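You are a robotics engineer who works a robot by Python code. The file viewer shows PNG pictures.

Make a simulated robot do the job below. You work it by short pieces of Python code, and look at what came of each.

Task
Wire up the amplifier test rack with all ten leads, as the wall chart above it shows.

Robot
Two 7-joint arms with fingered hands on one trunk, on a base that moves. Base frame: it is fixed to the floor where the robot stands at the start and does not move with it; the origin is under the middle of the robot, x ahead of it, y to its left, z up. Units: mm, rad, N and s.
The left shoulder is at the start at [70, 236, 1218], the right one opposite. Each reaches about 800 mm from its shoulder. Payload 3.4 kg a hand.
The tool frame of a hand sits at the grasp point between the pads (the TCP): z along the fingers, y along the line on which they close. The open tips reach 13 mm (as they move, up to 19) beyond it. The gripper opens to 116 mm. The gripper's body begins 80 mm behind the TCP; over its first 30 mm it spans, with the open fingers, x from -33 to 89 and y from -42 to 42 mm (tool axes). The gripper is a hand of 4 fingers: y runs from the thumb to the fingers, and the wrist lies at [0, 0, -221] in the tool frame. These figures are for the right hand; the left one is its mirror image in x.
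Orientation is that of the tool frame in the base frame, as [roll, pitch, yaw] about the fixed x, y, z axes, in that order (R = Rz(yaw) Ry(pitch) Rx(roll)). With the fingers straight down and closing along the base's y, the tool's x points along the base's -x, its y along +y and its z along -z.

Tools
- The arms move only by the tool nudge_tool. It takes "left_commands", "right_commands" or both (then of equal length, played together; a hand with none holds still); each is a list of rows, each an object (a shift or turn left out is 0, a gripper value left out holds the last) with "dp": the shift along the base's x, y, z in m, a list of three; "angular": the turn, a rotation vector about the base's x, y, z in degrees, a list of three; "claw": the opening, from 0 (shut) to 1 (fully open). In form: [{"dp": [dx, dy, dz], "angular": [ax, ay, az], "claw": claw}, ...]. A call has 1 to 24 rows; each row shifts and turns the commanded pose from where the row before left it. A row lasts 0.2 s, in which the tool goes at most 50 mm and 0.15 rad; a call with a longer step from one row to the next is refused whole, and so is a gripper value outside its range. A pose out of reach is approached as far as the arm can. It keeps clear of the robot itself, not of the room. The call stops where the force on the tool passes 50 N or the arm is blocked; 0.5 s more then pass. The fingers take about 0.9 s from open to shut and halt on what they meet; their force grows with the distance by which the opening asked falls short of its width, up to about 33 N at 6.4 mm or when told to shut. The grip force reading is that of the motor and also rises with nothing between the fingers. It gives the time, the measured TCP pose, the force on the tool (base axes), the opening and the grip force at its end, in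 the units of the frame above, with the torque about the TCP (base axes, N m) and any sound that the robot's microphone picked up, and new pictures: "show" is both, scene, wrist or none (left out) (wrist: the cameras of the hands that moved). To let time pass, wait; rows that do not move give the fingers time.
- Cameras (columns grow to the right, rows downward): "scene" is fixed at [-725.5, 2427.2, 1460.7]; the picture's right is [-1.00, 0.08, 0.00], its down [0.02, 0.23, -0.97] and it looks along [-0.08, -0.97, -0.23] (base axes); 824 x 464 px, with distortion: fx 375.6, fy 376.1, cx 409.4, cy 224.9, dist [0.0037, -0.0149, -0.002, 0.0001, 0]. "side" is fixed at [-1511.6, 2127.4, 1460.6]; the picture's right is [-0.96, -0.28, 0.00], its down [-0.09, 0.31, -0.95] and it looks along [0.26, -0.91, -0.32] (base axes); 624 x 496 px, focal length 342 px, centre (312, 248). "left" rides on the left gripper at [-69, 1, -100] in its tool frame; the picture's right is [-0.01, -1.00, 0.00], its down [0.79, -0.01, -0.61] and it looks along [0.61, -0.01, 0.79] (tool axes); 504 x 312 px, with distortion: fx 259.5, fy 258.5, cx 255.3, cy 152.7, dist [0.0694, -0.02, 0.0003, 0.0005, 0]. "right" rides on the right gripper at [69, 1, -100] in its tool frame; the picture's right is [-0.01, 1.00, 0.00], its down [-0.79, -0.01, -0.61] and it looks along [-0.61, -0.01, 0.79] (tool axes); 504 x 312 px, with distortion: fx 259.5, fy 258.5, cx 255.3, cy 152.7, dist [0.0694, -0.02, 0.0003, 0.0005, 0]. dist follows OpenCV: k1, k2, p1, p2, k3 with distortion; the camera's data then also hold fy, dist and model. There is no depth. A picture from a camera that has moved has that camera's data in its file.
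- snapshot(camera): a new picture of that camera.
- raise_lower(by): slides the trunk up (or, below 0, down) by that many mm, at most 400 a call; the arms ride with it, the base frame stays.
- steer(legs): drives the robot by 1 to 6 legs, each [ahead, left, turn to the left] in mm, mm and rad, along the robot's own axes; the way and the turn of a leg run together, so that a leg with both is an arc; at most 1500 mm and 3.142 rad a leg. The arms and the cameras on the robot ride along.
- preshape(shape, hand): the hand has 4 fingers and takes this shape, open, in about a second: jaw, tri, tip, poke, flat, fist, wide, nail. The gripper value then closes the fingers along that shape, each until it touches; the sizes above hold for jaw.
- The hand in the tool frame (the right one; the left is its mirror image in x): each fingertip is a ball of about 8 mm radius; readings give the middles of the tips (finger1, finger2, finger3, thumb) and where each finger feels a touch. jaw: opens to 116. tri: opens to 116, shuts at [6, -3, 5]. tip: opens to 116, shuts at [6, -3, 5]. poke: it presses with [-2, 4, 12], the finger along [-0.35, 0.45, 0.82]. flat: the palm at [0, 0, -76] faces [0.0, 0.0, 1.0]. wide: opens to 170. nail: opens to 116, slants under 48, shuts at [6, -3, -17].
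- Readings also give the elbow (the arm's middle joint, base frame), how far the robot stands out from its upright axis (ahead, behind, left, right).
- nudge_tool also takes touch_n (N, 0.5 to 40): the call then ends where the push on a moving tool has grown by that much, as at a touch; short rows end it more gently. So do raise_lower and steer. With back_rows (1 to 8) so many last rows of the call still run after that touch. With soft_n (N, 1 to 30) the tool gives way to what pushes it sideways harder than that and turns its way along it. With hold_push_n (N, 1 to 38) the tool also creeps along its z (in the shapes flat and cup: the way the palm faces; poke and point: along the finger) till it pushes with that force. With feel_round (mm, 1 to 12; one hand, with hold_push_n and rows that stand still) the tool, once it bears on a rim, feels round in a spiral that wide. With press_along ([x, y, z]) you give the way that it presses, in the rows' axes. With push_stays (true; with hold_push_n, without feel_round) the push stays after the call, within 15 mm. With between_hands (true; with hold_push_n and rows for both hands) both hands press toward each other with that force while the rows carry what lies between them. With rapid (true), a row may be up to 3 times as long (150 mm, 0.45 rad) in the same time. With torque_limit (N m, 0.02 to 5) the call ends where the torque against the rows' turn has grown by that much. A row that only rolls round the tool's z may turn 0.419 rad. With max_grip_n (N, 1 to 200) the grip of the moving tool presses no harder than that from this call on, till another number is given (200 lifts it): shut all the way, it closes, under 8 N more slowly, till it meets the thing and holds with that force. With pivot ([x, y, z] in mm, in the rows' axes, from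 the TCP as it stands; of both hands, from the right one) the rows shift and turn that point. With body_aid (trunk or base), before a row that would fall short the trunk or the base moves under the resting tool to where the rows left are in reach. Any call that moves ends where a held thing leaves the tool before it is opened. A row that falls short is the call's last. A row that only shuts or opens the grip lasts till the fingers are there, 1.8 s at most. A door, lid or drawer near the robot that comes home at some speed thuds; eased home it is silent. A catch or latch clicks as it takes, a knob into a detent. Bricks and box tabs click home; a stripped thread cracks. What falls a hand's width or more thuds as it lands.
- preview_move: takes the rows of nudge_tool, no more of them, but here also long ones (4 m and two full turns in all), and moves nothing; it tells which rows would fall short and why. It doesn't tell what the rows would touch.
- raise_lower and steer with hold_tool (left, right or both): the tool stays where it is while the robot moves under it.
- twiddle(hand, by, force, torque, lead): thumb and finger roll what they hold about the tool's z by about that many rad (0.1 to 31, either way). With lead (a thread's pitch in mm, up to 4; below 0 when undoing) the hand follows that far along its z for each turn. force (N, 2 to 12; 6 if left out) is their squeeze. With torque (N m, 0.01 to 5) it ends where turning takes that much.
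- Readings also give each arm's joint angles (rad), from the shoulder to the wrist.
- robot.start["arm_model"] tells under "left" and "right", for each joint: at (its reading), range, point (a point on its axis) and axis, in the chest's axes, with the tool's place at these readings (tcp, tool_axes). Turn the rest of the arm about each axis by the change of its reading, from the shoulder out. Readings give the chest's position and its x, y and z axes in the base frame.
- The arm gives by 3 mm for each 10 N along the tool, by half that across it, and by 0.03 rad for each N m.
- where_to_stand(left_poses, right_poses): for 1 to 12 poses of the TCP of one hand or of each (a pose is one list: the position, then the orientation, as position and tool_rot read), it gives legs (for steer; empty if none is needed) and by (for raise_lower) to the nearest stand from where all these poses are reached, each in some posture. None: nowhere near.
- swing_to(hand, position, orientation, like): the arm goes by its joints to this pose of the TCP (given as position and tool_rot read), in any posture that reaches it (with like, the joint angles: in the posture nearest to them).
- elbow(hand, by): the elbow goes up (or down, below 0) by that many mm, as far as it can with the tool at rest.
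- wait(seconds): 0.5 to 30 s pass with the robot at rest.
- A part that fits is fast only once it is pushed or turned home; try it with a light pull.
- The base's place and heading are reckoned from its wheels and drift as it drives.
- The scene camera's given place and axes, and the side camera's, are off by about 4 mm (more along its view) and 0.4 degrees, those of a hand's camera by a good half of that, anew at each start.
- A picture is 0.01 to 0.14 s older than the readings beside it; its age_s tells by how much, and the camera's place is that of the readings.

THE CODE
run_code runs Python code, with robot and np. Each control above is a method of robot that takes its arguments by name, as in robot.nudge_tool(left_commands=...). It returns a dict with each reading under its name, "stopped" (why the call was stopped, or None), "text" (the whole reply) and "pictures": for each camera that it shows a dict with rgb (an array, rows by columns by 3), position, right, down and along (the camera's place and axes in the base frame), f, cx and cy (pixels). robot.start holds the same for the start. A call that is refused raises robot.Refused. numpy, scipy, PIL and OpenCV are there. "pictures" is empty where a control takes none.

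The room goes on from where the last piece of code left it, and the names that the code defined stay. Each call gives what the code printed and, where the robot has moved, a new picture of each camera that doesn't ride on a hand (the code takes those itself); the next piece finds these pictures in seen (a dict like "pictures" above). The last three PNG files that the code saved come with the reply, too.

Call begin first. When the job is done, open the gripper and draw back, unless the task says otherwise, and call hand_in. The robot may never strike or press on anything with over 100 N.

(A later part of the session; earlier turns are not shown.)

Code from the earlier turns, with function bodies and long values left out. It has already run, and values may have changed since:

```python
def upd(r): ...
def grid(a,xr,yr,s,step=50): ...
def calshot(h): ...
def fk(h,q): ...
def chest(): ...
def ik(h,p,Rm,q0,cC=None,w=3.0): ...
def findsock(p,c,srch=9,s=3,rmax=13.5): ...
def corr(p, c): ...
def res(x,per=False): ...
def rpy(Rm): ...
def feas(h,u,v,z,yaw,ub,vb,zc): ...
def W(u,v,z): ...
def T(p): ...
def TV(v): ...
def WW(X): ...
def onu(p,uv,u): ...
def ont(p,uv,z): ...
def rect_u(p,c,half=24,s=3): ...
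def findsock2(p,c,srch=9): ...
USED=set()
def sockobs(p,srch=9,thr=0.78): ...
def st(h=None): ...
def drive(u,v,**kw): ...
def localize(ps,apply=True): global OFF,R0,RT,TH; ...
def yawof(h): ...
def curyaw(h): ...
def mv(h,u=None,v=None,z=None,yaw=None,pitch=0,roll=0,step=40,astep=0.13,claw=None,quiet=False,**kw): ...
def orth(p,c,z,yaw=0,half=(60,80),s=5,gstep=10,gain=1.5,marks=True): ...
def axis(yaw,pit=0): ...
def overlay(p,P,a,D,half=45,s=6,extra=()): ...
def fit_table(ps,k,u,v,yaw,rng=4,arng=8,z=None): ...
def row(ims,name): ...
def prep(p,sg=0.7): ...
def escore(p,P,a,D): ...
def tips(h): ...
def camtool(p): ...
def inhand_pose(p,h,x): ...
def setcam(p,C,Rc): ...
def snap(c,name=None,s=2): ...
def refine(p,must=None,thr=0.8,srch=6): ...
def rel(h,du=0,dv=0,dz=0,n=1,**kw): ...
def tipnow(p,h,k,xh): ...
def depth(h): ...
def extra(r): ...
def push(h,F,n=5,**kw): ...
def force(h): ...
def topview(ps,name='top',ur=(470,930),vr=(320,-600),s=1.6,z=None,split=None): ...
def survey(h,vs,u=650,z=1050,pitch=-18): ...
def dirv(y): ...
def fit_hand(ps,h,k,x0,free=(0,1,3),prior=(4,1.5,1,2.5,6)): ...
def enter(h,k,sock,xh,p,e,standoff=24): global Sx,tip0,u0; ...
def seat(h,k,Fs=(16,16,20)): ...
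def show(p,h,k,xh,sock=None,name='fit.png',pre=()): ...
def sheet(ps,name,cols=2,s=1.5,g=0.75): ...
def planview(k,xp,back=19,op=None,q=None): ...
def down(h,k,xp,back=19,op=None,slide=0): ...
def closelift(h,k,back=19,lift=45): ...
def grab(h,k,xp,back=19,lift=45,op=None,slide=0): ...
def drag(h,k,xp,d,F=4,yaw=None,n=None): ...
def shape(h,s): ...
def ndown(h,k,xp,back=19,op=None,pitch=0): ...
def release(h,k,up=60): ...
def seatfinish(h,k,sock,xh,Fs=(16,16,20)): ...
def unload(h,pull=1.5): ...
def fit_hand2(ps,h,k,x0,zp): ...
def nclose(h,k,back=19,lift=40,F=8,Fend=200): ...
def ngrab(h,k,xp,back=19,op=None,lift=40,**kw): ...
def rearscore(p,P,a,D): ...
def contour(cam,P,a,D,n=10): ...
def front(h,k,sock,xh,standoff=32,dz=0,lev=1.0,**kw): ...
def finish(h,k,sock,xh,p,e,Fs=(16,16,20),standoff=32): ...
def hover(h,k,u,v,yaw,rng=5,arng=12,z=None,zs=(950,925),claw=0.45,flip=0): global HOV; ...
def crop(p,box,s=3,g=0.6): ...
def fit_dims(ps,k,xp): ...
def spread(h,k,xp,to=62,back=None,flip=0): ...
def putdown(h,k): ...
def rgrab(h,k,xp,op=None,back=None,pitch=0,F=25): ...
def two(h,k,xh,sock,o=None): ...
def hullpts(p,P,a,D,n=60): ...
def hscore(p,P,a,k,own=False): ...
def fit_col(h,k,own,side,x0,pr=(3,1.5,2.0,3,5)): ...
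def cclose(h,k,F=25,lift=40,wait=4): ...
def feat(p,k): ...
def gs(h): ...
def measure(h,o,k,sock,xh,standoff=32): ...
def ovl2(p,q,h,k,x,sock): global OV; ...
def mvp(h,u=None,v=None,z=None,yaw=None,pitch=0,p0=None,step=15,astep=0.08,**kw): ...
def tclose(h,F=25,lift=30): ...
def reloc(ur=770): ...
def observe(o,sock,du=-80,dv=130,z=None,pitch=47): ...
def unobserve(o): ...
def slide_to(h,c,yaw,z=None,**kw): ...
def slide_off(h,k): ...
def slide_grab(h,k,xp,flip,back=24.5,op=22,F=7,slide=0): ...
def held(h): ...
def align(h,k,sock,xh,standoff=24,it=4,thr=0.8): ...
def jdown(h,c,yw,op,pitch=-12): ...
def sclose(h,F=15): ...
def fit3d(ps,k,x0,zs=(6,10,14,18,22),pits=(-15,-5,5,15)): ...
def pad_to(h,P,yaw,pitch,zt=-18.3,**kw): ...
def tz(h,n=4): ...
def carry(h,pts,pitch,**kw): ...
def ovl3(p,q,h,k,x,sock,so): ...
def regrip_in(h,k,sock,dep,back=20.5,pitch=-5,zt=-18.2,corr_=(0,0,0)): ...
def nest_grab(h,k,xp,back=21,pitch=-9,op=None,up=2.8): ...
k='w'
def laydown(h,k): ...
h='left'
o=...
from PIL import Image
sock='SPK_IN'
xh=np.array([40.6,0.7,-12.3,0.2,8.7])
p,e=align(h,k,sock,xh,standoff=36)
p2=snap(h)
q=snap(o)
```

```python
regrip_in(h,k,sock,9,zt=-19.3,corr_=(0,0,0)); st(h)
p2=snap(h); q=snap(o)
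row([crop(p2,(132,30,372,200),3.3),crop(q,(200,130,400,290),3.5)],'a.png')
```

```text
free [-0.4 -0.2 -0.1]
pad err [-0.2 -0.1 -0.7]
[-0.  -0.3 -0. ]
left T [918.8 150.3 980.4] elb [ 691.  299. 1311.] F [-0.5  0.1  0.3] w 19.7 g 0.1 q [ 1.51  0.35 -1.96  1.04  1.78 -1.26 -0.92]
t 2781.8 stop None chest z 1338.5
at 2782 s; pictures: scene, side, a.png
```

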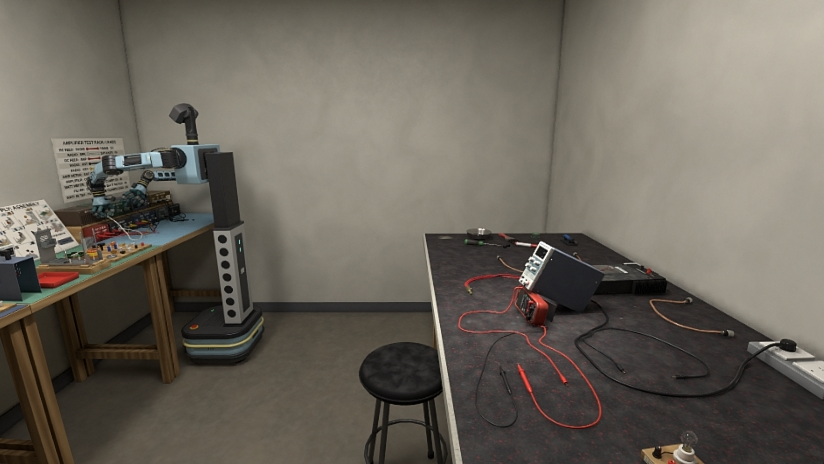

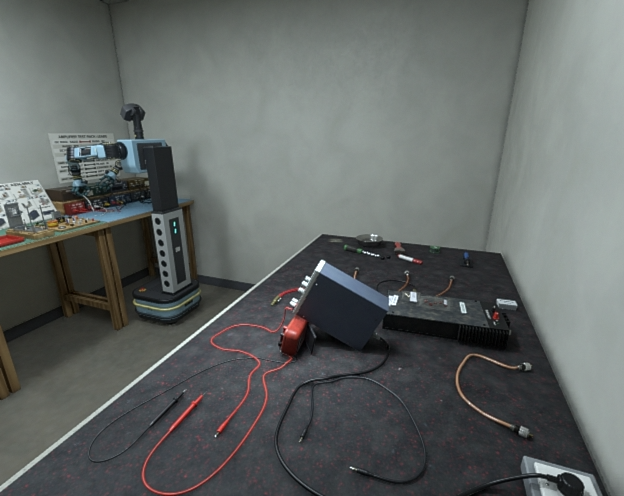

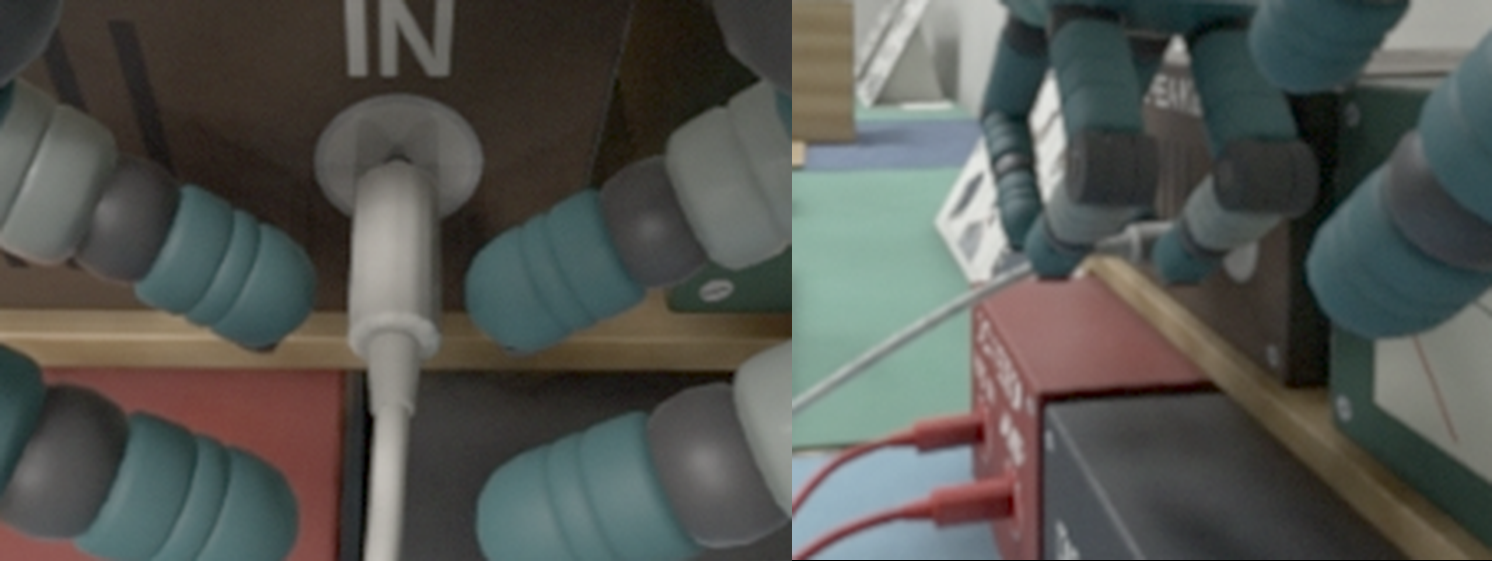

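```python
rel(h,du=-1.5,dv=-0.4,dz=-0.8,touch_n=3)
upd(robot.nudge_tool(left_commands=[{'claw':0}]+[{'dp':[0,0,0]}]*2,max_grip_n=200)); tz(h,1); print(force(h))
r=push(h,16,n=10); tz(h,1)
p2=snap(h); q=snap(o)
row([crop(p2,(132,30,372,200),3.3),crop(q,(200,130,400,290),3.5)],'a.png')
```

```text
touch [[19.3, 6.3, -17.6], [18.9, -6.1, -18.1]] tips [[10.0, -17.8], [-10.1, -18.4]] g 32.8
[ 0.052 -0.156 -0.45 ]
push 16 depth 13.1 F [-9.3 -0.3  0.2] T [921.8 150.  978.5] ['heard: snap']
touch [[19.1, 6.5, -18.4], [19.5, -6.4, -17.7]] tips [[10.0, -17.8], [-10.1, -18.4]] g 33.3
at 2788 s; pictures: scene, side, a.png
```

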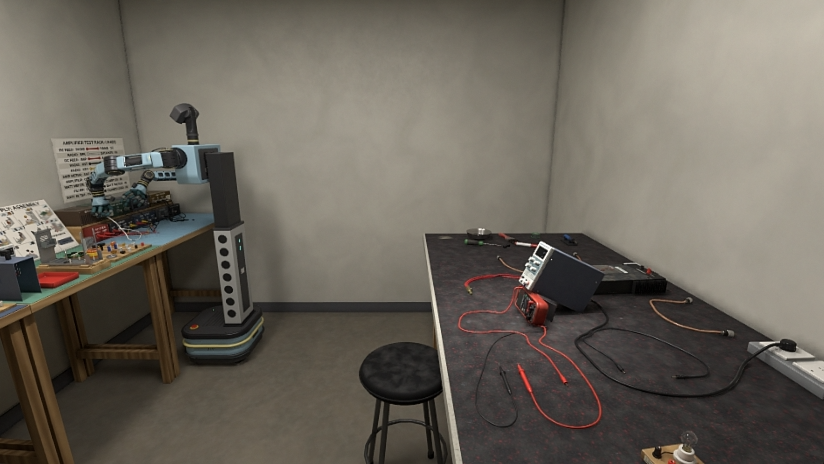

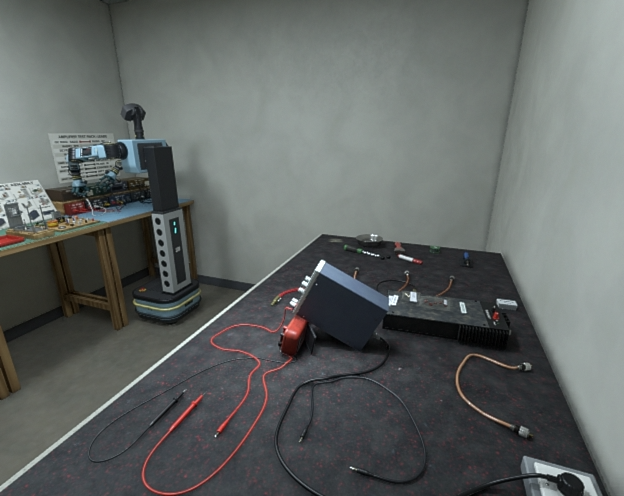

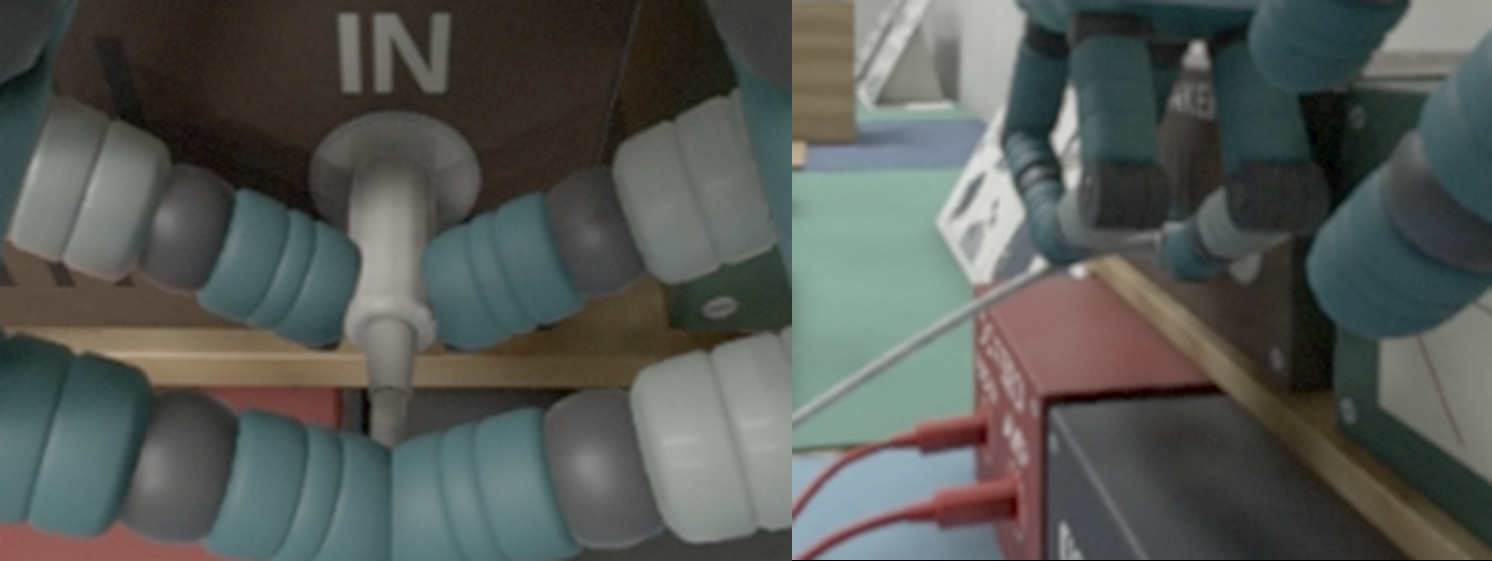

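```python
print(unload(h)); USED.add(sock); print(release(h,k)); p3=snap(h); q=snap(o)
row([crop(p3,(0,0,504,312),1.4),crop(q,(200,130,400,290),3.5)],'a.png')
rel(o,du=-30,dv=-40,dz=50,n=4,touch_n=4); mv(o,760,-130,1100,yaw=40); mv(o,740,-300,1090,yaw=0)
mv(h,820,150,1080,yaw=0,claw=0.7); st(h); st(o)
```

```text
pull [ 3.6 -0.3 -0.1] depth 13.8
push 8 depth 14.7 F [-6.4 -0.1 -0.4] T [923.5 149.3 980.2] []
True
True
left T [ 820.5  149.3 1079.9] elb [ 646.  393. 1377.] F [ 0.5 -0.1  0.2] w 79.3 g 0.0 q [ 1.79  0.71 -1.94  1.83  1.67 -1.31 -0.51]
t 2809.6 stop None chest z 1337.9
right T [ 738.5 -300.1 1087.6] elb [ 507. -501. 1311.] F [-0.2 -0.8  0.4] w 81.3 g 0.0 q [ 1.04  1.37 -1.1   2.21  1.46 -1.59 -0.76]
t 2809.6 stop None chest z 1337.9
at 2810 s; pictures: scene, side, a.png
```

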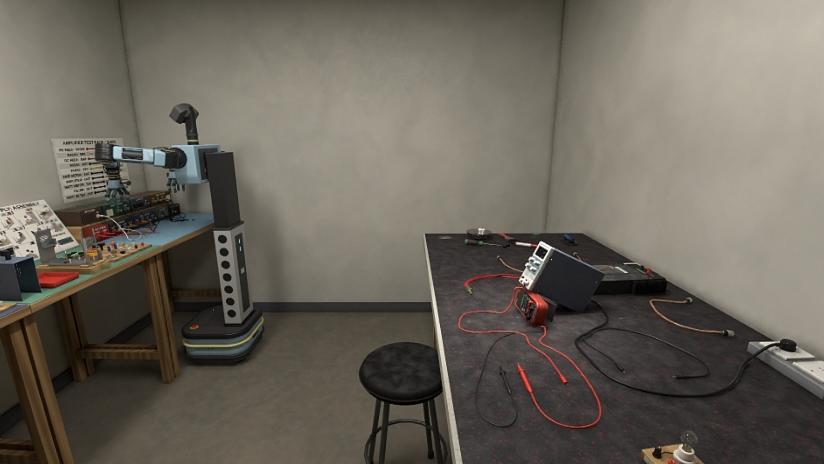

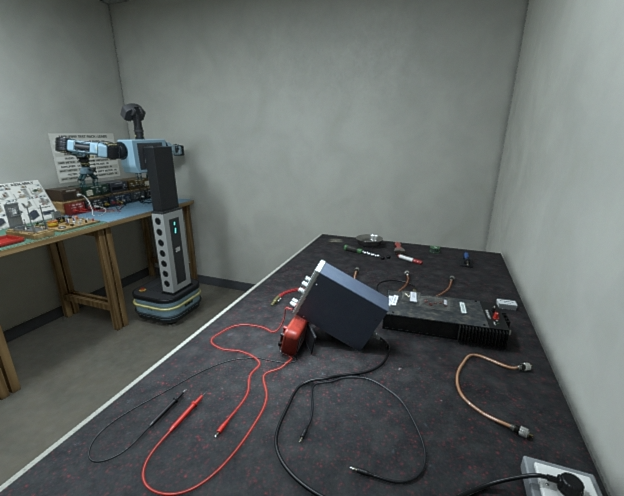

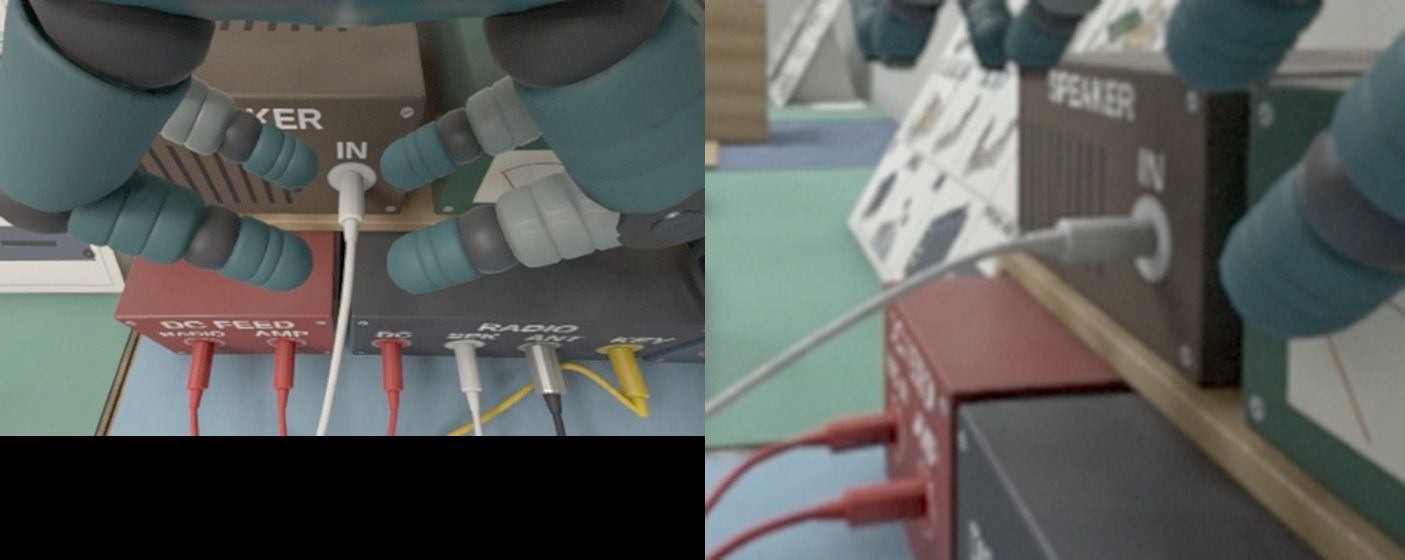

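```python
INS={}
mv(h,860,200,1085,yaw=-45,claw=0.6); 
for v in (235,90,-55):
    mv(h,895,v,1075,yaw=-90,claw=0.6,touch_n=4,step=30); INS[('L',v)]=snap(h); st(h)
ims=[]
for v,c in ((235,185),(90,40),(-55,-105)):
    ims.append(orth(INS[('L',v)],(880,c),897,0,half=(38,85),s=7,gain=1.6,marks=False))
Image.fromarray(np.vstack(ims)).save('a.png')
```

```text
left T [ 894.1  234.8 1075.3] elb [ 643.  404. 1358.] F [ 0.2 -0.2  0. ] w 69.5 g 0.0 q [ 1.66  0.76 -1.85  1.48  1.65 -1.36 -2.44]
t 2814.2 stop None chest z 1347.1
left T [ 893.3   87.8 1074.6] elb [ 690.  309. 1358.] F [-0.2  0.7  0.1] w 69.5 g 0.1 q [ 1.63  0.39 -1.82  1.35  1.67 -1.36 -2.2 ]
t 2820.8 stop None chest z 1346.6
left T [ 898.   -54.6 1074.9] elb [ 697.  176. 1337.] F [ 0.1 -0.2 -0.4] w 69.5 g 0.1 q [ 1.54 -0.11 -1.73  0.85  1.65 -1.43 -2.2 ]
t 2827.8 stop None chest z 1350.4
at 2828 s; pictures: scene, side, a.png
```

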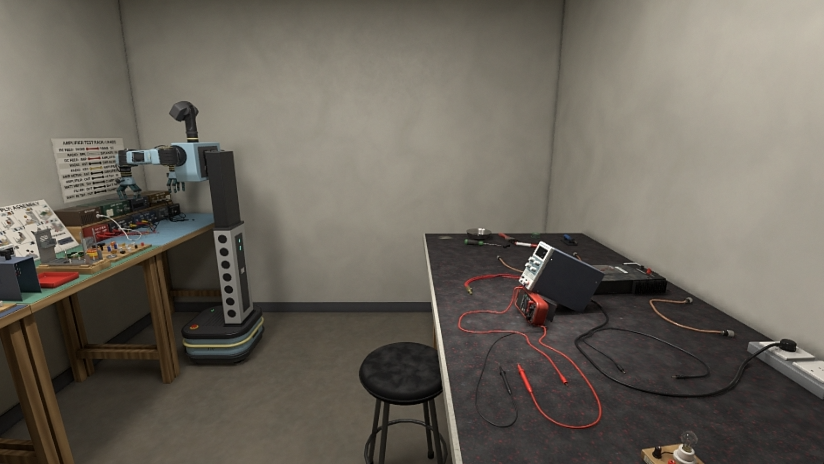

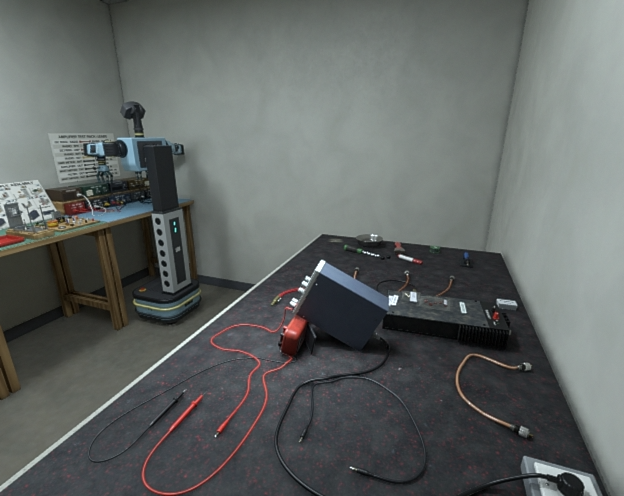

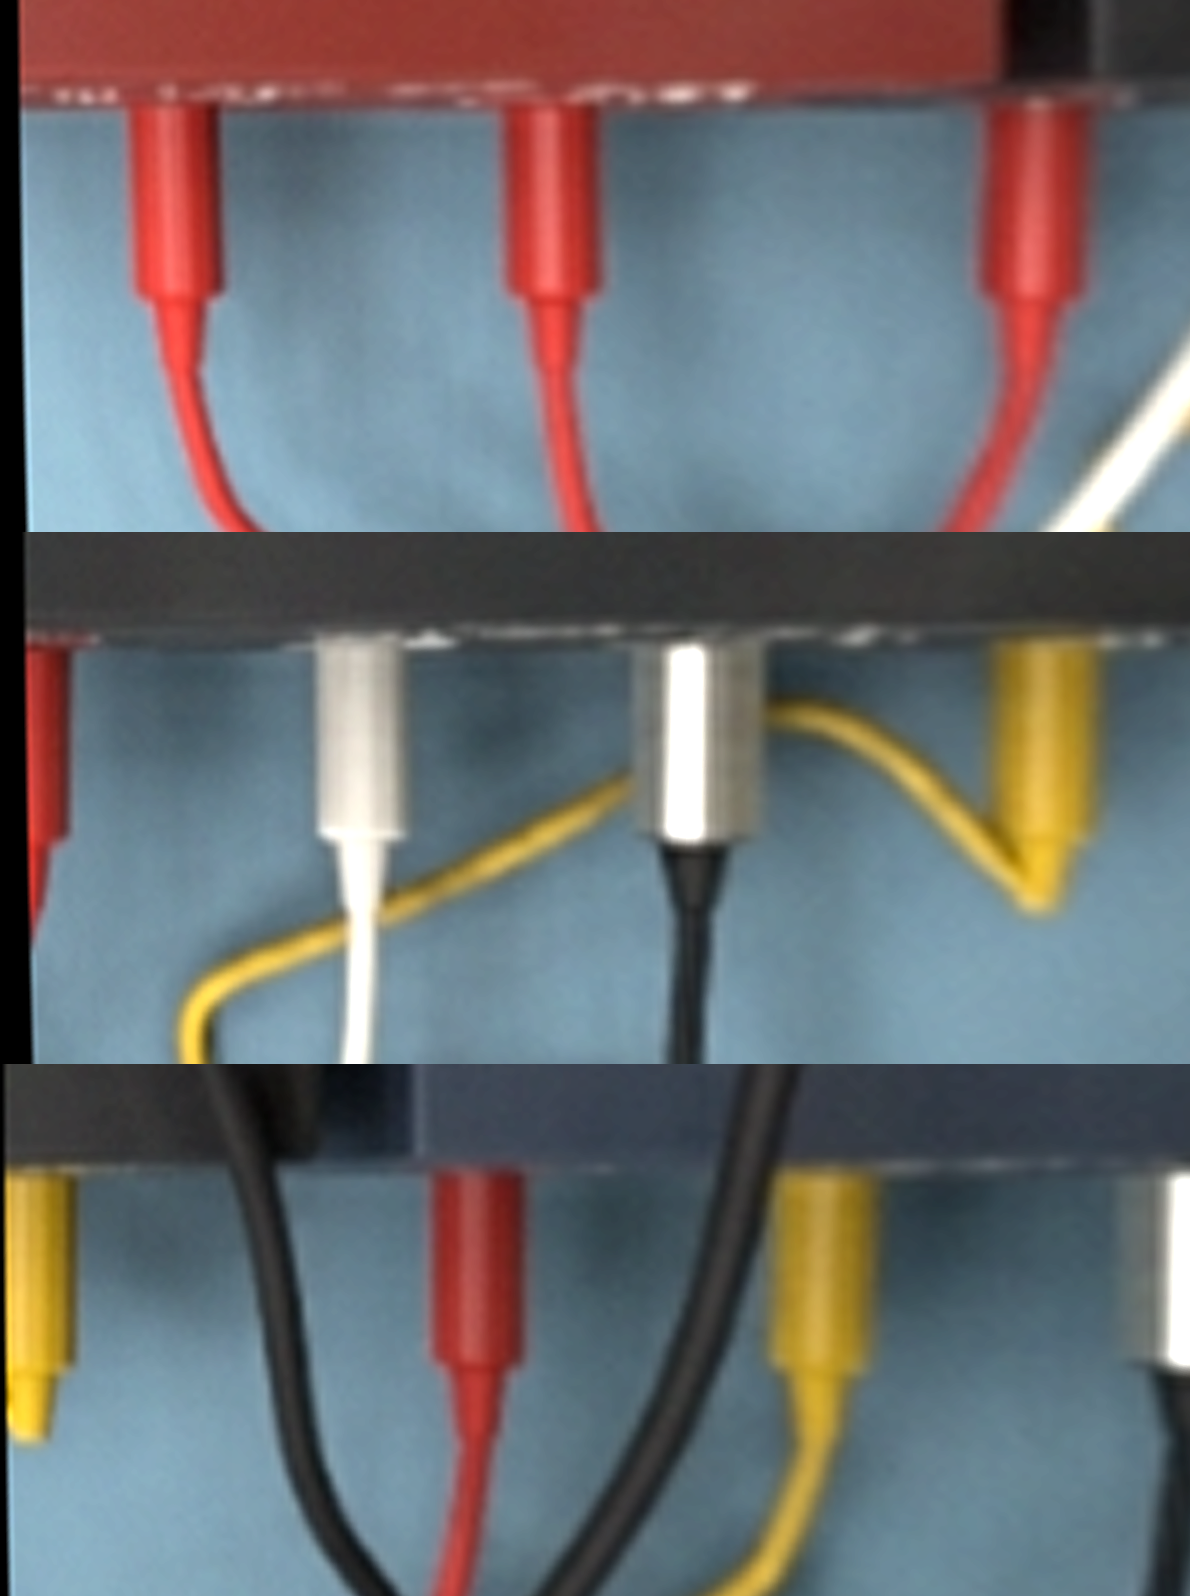

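```python
mv(h,895,-20,1095,yaw=-90,step=30)
for v in (0,160):
    mv(h,948,v,1095,yaw=-90,claw=0.6,touch_n=4,step=30); INS[('U',v)]=snap(h); st(h)
mv(h,840,200,1100,yaw=-60); mv(h,760,220,1100,yaw=0)
ims=[orth(INS[('U',160)],(940,130),997,0,half=(38,85),s=7,gain=1.6,marks=False),orth(INS[('U',0)],(940,-45),997,0,half=(38,85),s=7,gain=1.6,marks=False)]
Image.fromarray(np.vstack(ims)).save('a.png')
mv(o,820,-260,1090,yaw=45,claw=0.6); st(o)
mv(o,895,-270,1075,yaw=90,claw=0.6,touch_n=4,step=30); st(o); INS[('L',-270)]=snap(o)
Image.fromarray(orth(INS[('L',-270)],(880,-235),897,0,half=(38,85),s=7,gain=1.9,marks=False)).save('c.png')
```

```text
left T [ 949.1   -1.  1096.5] elb [ 700.  173. 1334.] F [ 0.3 -0.2  0.1] w 69.5 g 0.0 q [ 1.56 -0.11 -1.67  0.6   1.66 -1.51 -2.44]
t 2831.5 stop None chest z 1340.7
left T [ 947.4  161.3 1091. ] elb [ 686.  324. 1343.] F [ 0.  -0.6 -0.3] w 69.5 g 0.1 q [ 1.58  0.44 -1.7   1.11  1.64 -1.46 -2.48]
t 2838.8 stop None chest z 1344.0
right T [ 820.1 -261.2 1090.8] elb [ 585. -458. 1281.] F [ 0.6 -1.  -0.8] w 69.7 g 0.0 q [ 1.11  1.01 -1.1   1.87  1.36 -1.7  -1.56]
t 2845.3 stop None chest z 1341.7
right T [ 894.7 -268.7 1075.3] elb [ 630. -420. 1275.] F [-0.6 -0.3  0.2] w 69.7 g 0.0 q [ 1.19  0.81 -1.17  1.48  1.31 -1.67 -2.54]
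t 2848.9 stop None chest z 1341.3
at 2849 s; pictures: scene, side, a.png, c.png
```

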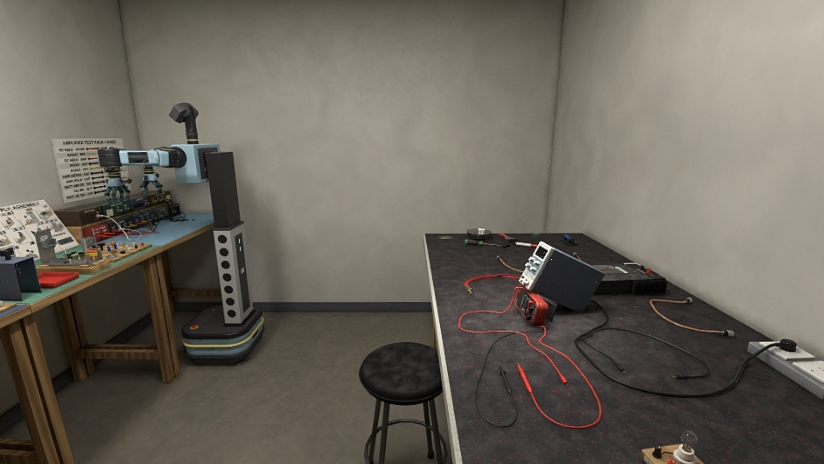

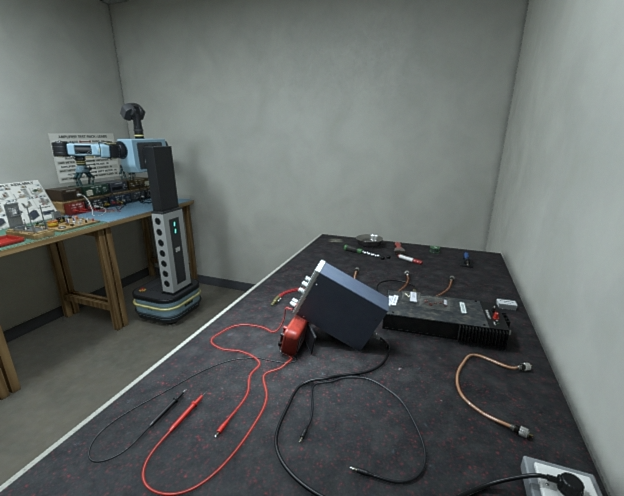

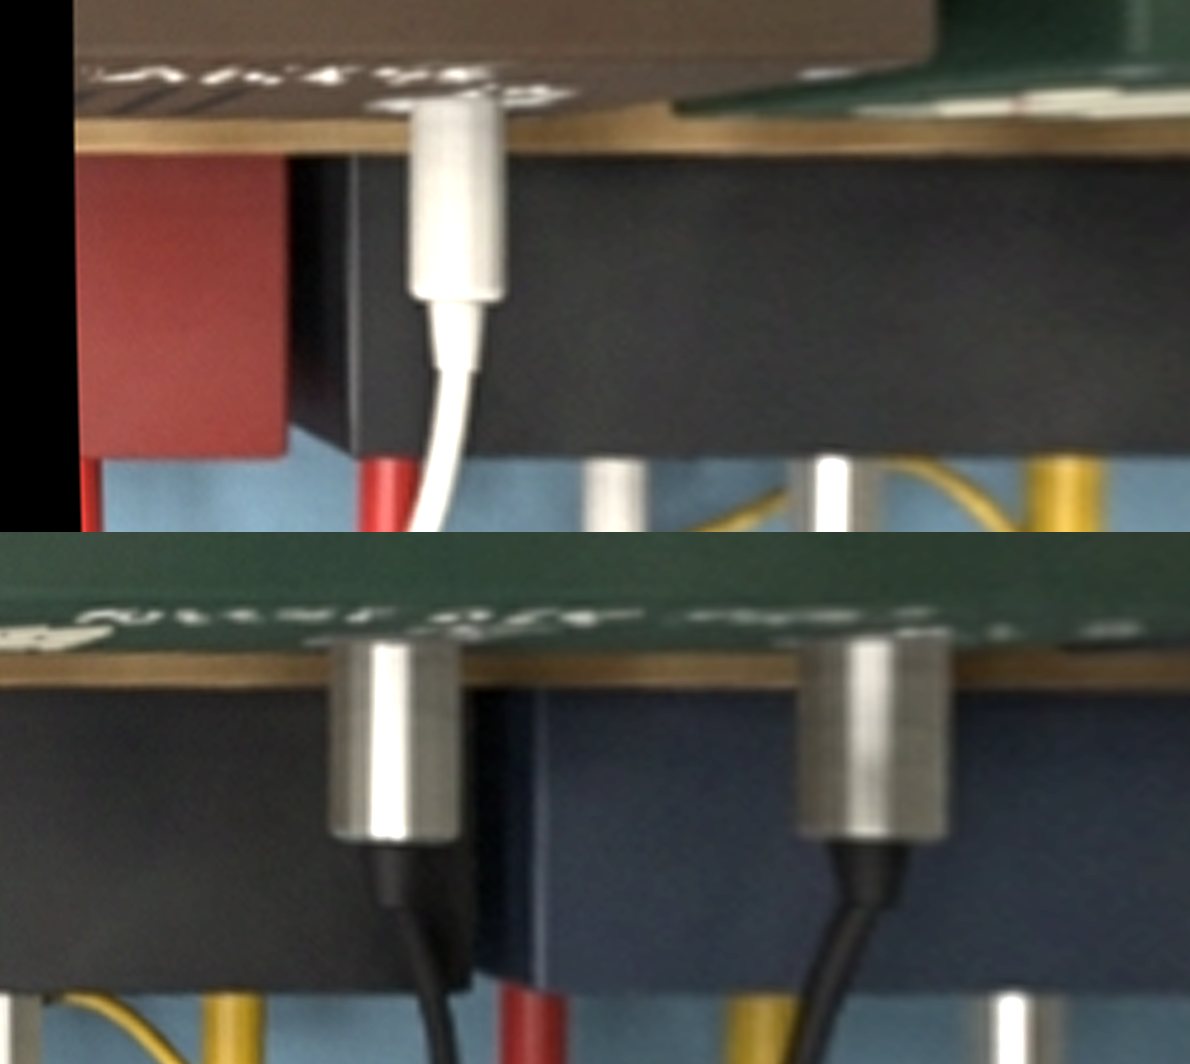

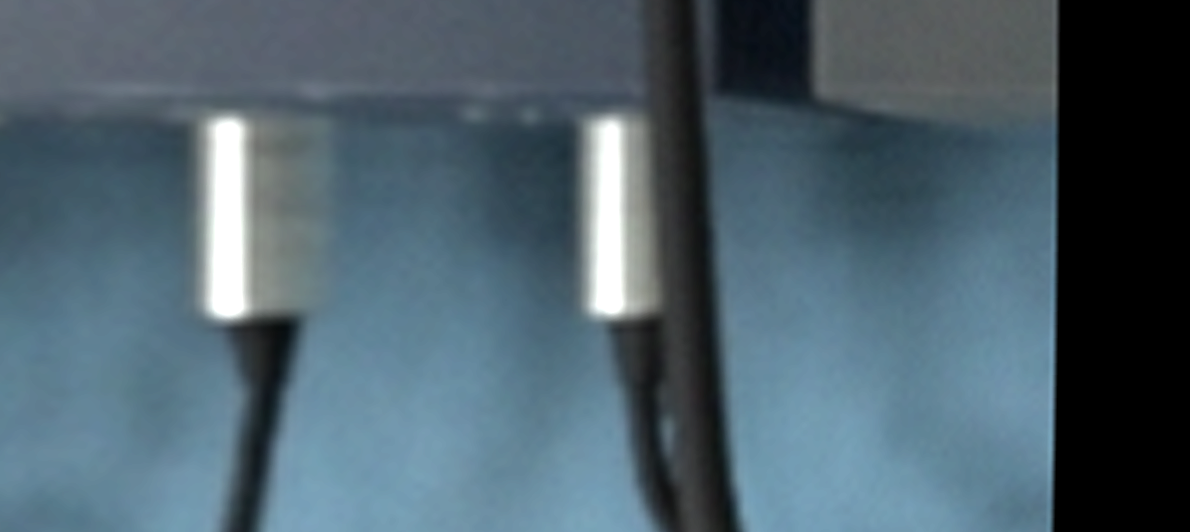

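```python
mv(o,895,-330,1085,yaw=90,touch_n=4,step=30); st(o)
mv(o,895,-385,1080,yaw=90,touch_n=4,step=30); st(o); INS[('L',-385)]=snap(o)
mv(o,950,-365,1095,yaw=90,touch_n=4,step=30); st(o); INS[('U',-365)]=snap(o)
ims=[orth(INS[('L',-385)],(880,-355),897,0,half=(38,85),s=7,gain=1.9,marks=False),orth(INS[('U',-365)],(940,-335),997,0,half=(38,85),s=7,gain=1.9,marks=False)]
Image.fromarray(np.vstack(ims)).save('a.png')
```

```text
right T [ 896.5 -332.2 1083.2] elb [ 608. -442. 1287.] F [-0.1 -0.2 -0.3] w 69.7 g 0.1 q [ 1.19  0.92 -1.13  1.44  1.33 -1.66 -2.68]
t 2851.9 stop None chest z 1341.3
right T [ 895.8 -385.6 1080.4] elb [ 594. -454. 1292.] F [0.5 0.  0.4] w 69.7 g 0.0 q [ 1.2   1.   -1.15  1.36  1.35 -1.63 -2.82]
t 2854.7 stop None chest z 1341.4
right T [ 949.  -365.1 1095.2] elb [ 642. -408. 1298.] F [ 0.  -0.2 -0.4] w 69.7 g 0.0 q [ 1.31  0.76 -1.16  1.04  1.29 -1.67 -2.91]
t 2857.6 stop None chest z 1341.4
at 2858 s; pictures: scene, side, a.png
```

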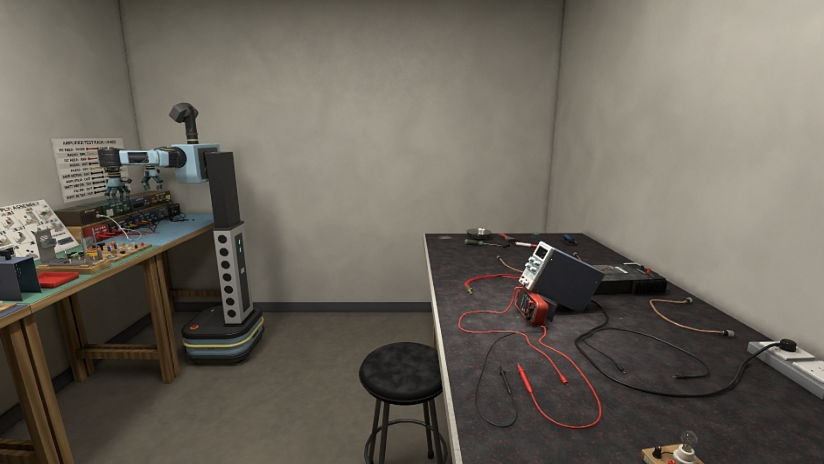

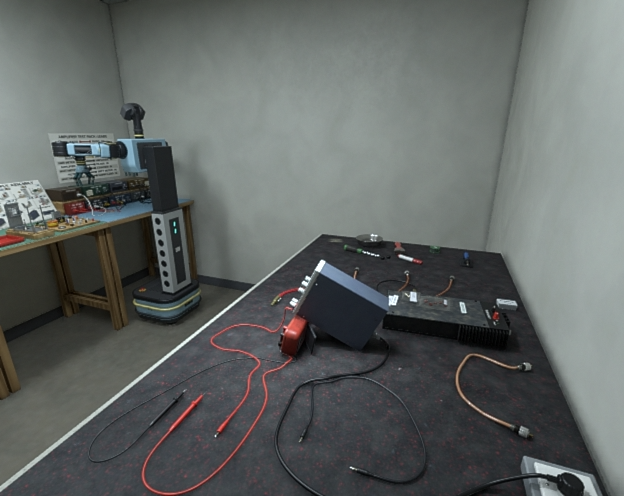

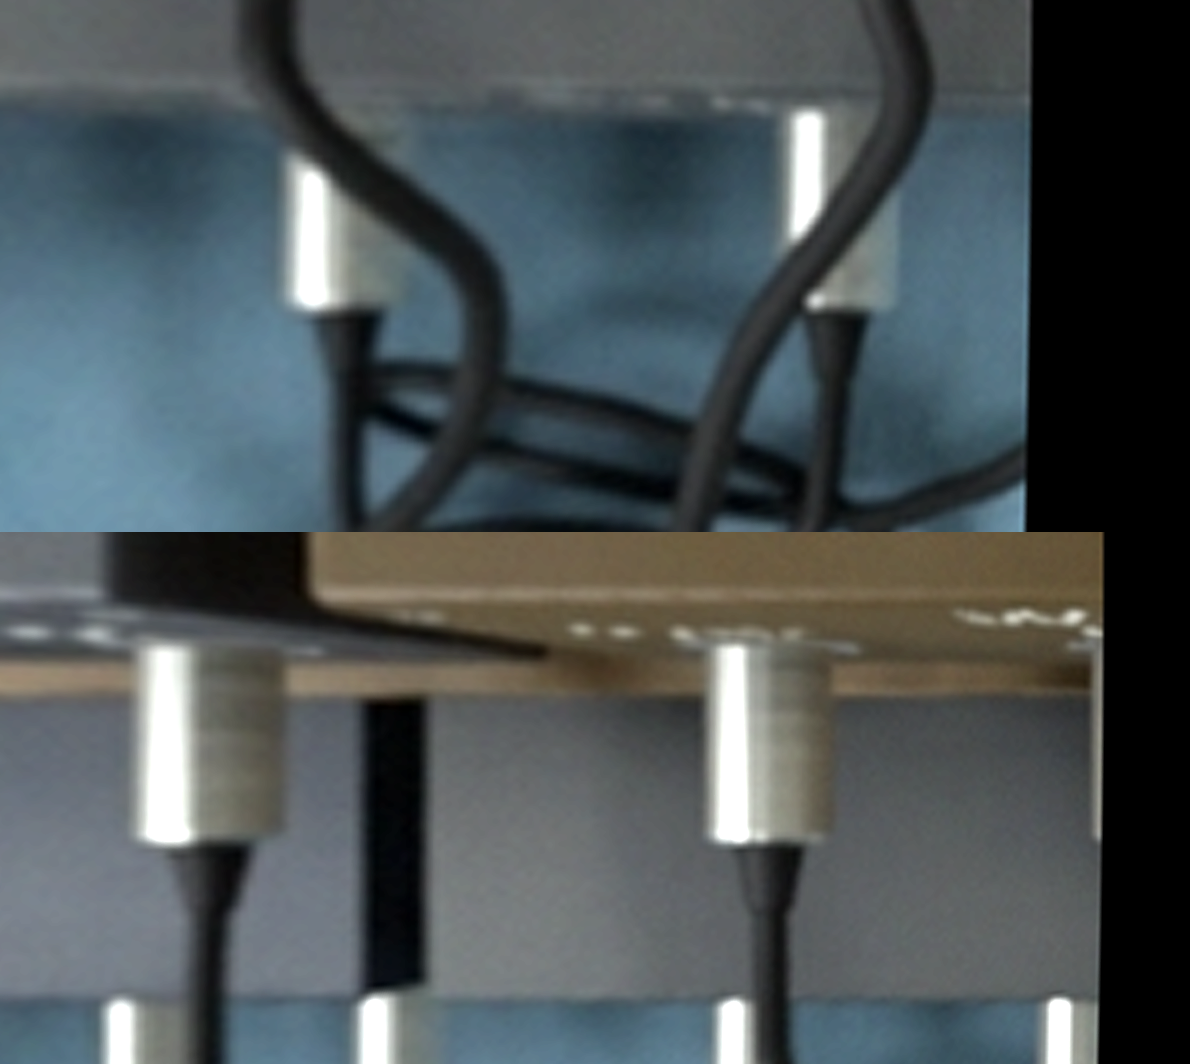

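```python
mv(o,900,-350,1105,yaw=45); st(o)
mv(o,895,-360,1105,yaw=-20); st(o)
mv(o,895,-380,1085,yaw=-90,touch_n=4,step=30); st(o); INS[('L',-380)]=snap(o)
mv(o,948,-375,1095,yaw=-90,touch_n=4,step=30); st(o); INS[('U',-375)]=snap(o)
ims=[orth(INS[('L',-380)],(880,-420),897,0,half=(38,85),s=7,gain=1.9,marks=False),orth(INS[('U',-375)],(940,-420),997,0,half=(38,85),s=7,gain=1.9,marks=False)]
Image.fromarray(np.vstack(ims)).save('a.png')
```

```text
right T [ 899.2 -347.2 1103.7] elb [ 609. -444. 1291.] F [-0.2  0.3  0. ] w 69.7 g 0.1 q [ 1.22  0.94 -1.1   1.41  1.34 -1.71 -1.95]
t 2859.6 stop None chest z 1340.9
right T [ 893.8 -360.4 1105.4] elb [ 601. -445. 1286.] F [0.3 0.6 0.3] w 69.7 g 0.1 q [ 1.18  0.95 -1.04  1.41  1.31 -1.74 -0.84]
t 2862.0 stop None chest z 1341.8
right T [ 896.6 -380.9 1086.2] elb [ 600. -451. 1274.] F [-0.2 -0.1 -0.2] w 69.7 g 0.0 q [ 1.11  0.96 -0.98  1.37  1.27 -1.7   0.32]
t 2864.6 stop None chest z 1341.2
right T [ 945.9 -376.8 1093.9] elb [ 641. -407. 1284.] F [-0.4  0.3  0.3] w 69.7 g 0.0 q [ 1.24  0.75 -1.01  1.03  1.19 -1.71  0.19]
t 2867.3 stop None chest z 1341.2
at 2867 s; pictures: scene, side, a.png
```

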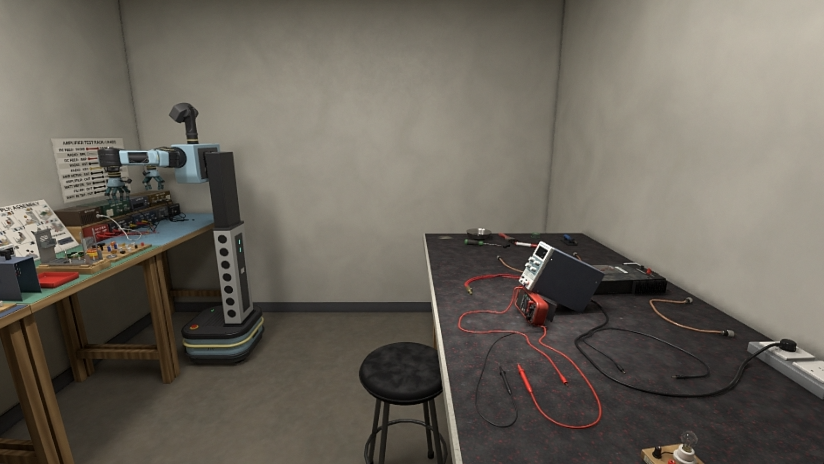

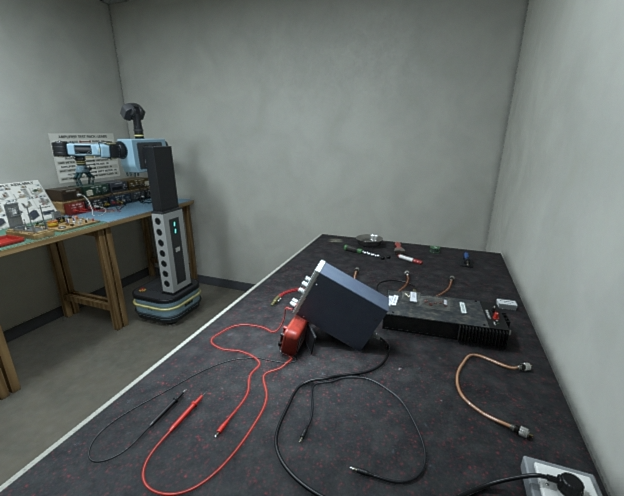

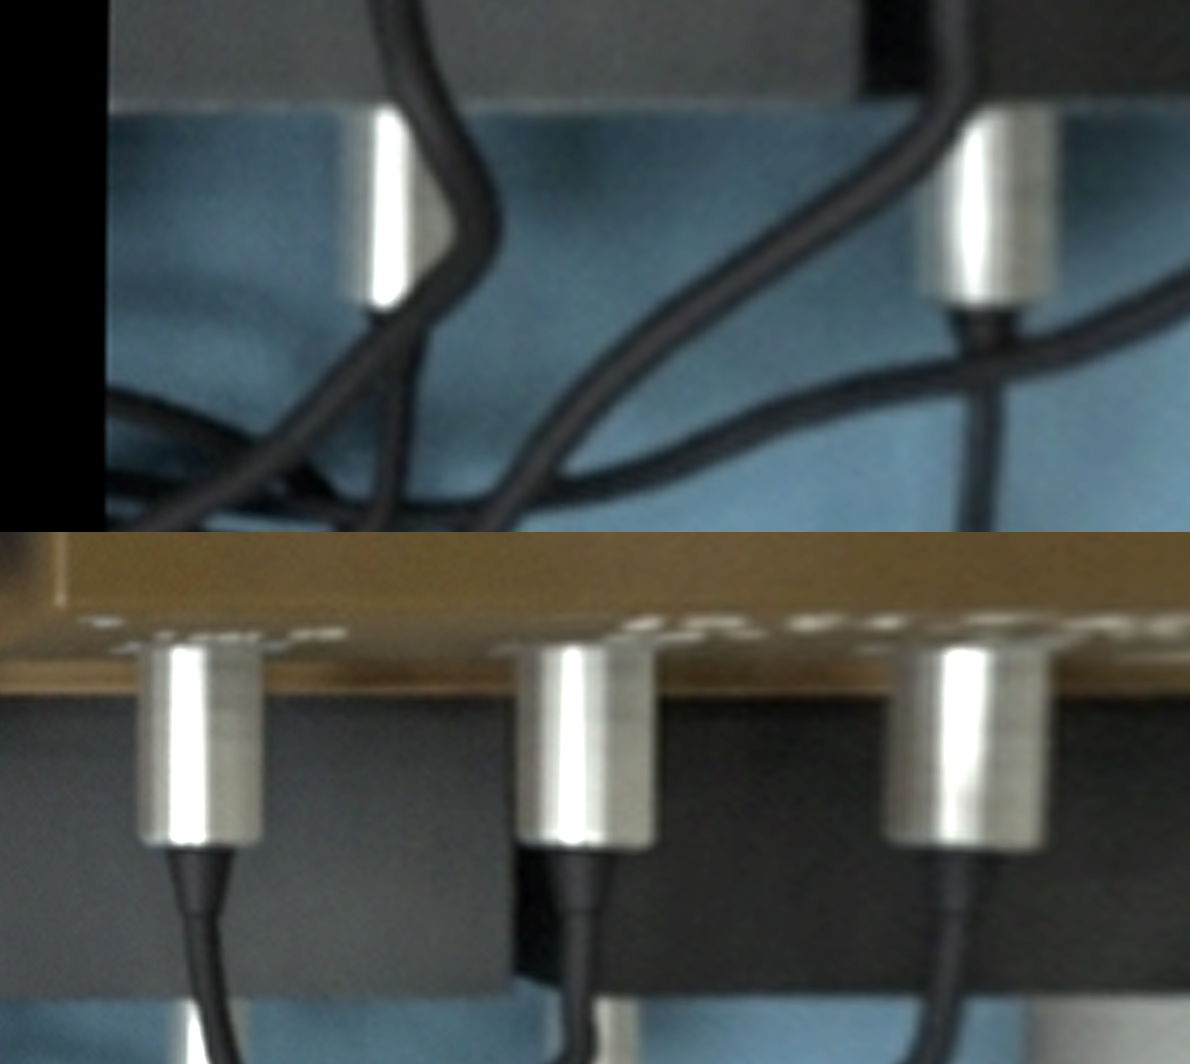

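```python
mv(o,860,-340,1110,yaw=-45); mv(o,760,-280,1110,yaw=0); st(o)
upd(robot.preshape(shape='wide',hand='right')); upd(robot.preshape(shape='wide',hand='left'))
mv(o,760,-330,1090,yaw=0,pitch=5); st(o); a1=snap(o)
mv(o,770,-290,1110,yaw=0,pitch=0)
mv(h,760,60,1090,yaw=0,pitch=5); a2=snap(h)
mv(h,790,-70,1075,yaw=0,pitch=0); a3=snap(h); st(h)
mv(h,760,60,1110,yaw=0,pitch=0)
Image.fromarray(np.vstack([np.array(crop(a1,(0,0,504,312),2.6,0.55))])).save('a.png')
crop(a2,(0,0,504,312),2.6,0.7).save('c.png'); crop(a3,(0,0,504,312),2.6,0.7).save('d.png')
```

```text
right T [ 759.8 -279.  1108.1] elb [ 537. -489. 1295.] F [ 0.6  0.4 -0.3] w 69.7 g 0.1 q [ 1.03  1.23 -1.    2.13  1.45 -1.7  -0.72]
t 2871.3 stop None chest z 1339.4
right T [ 759.7 -328.4 1090. ] elb [ 493. -510. 1316.] F [-0.1  0.2 -0.2] w 169.8 g 0.0 q [ 0.94  1.43 -1.    2.16  1.41 -1.5  -0.86]
t 2874.2 stop None chest z 1339.4
left T [ 790.7  -71.1 1076.4] elb [ 705.  217. 1343.] F [ 0.1 -0.4  0.5] w 168.1 g 0.0 q [ 1.57  0.05 -1.71  1.44  1.59 -1.43 -0.19]
t 2878.4 stop None chest z 1344.6
at 2880 s; pictures: scene, side, a.png, c.png, d.png
```

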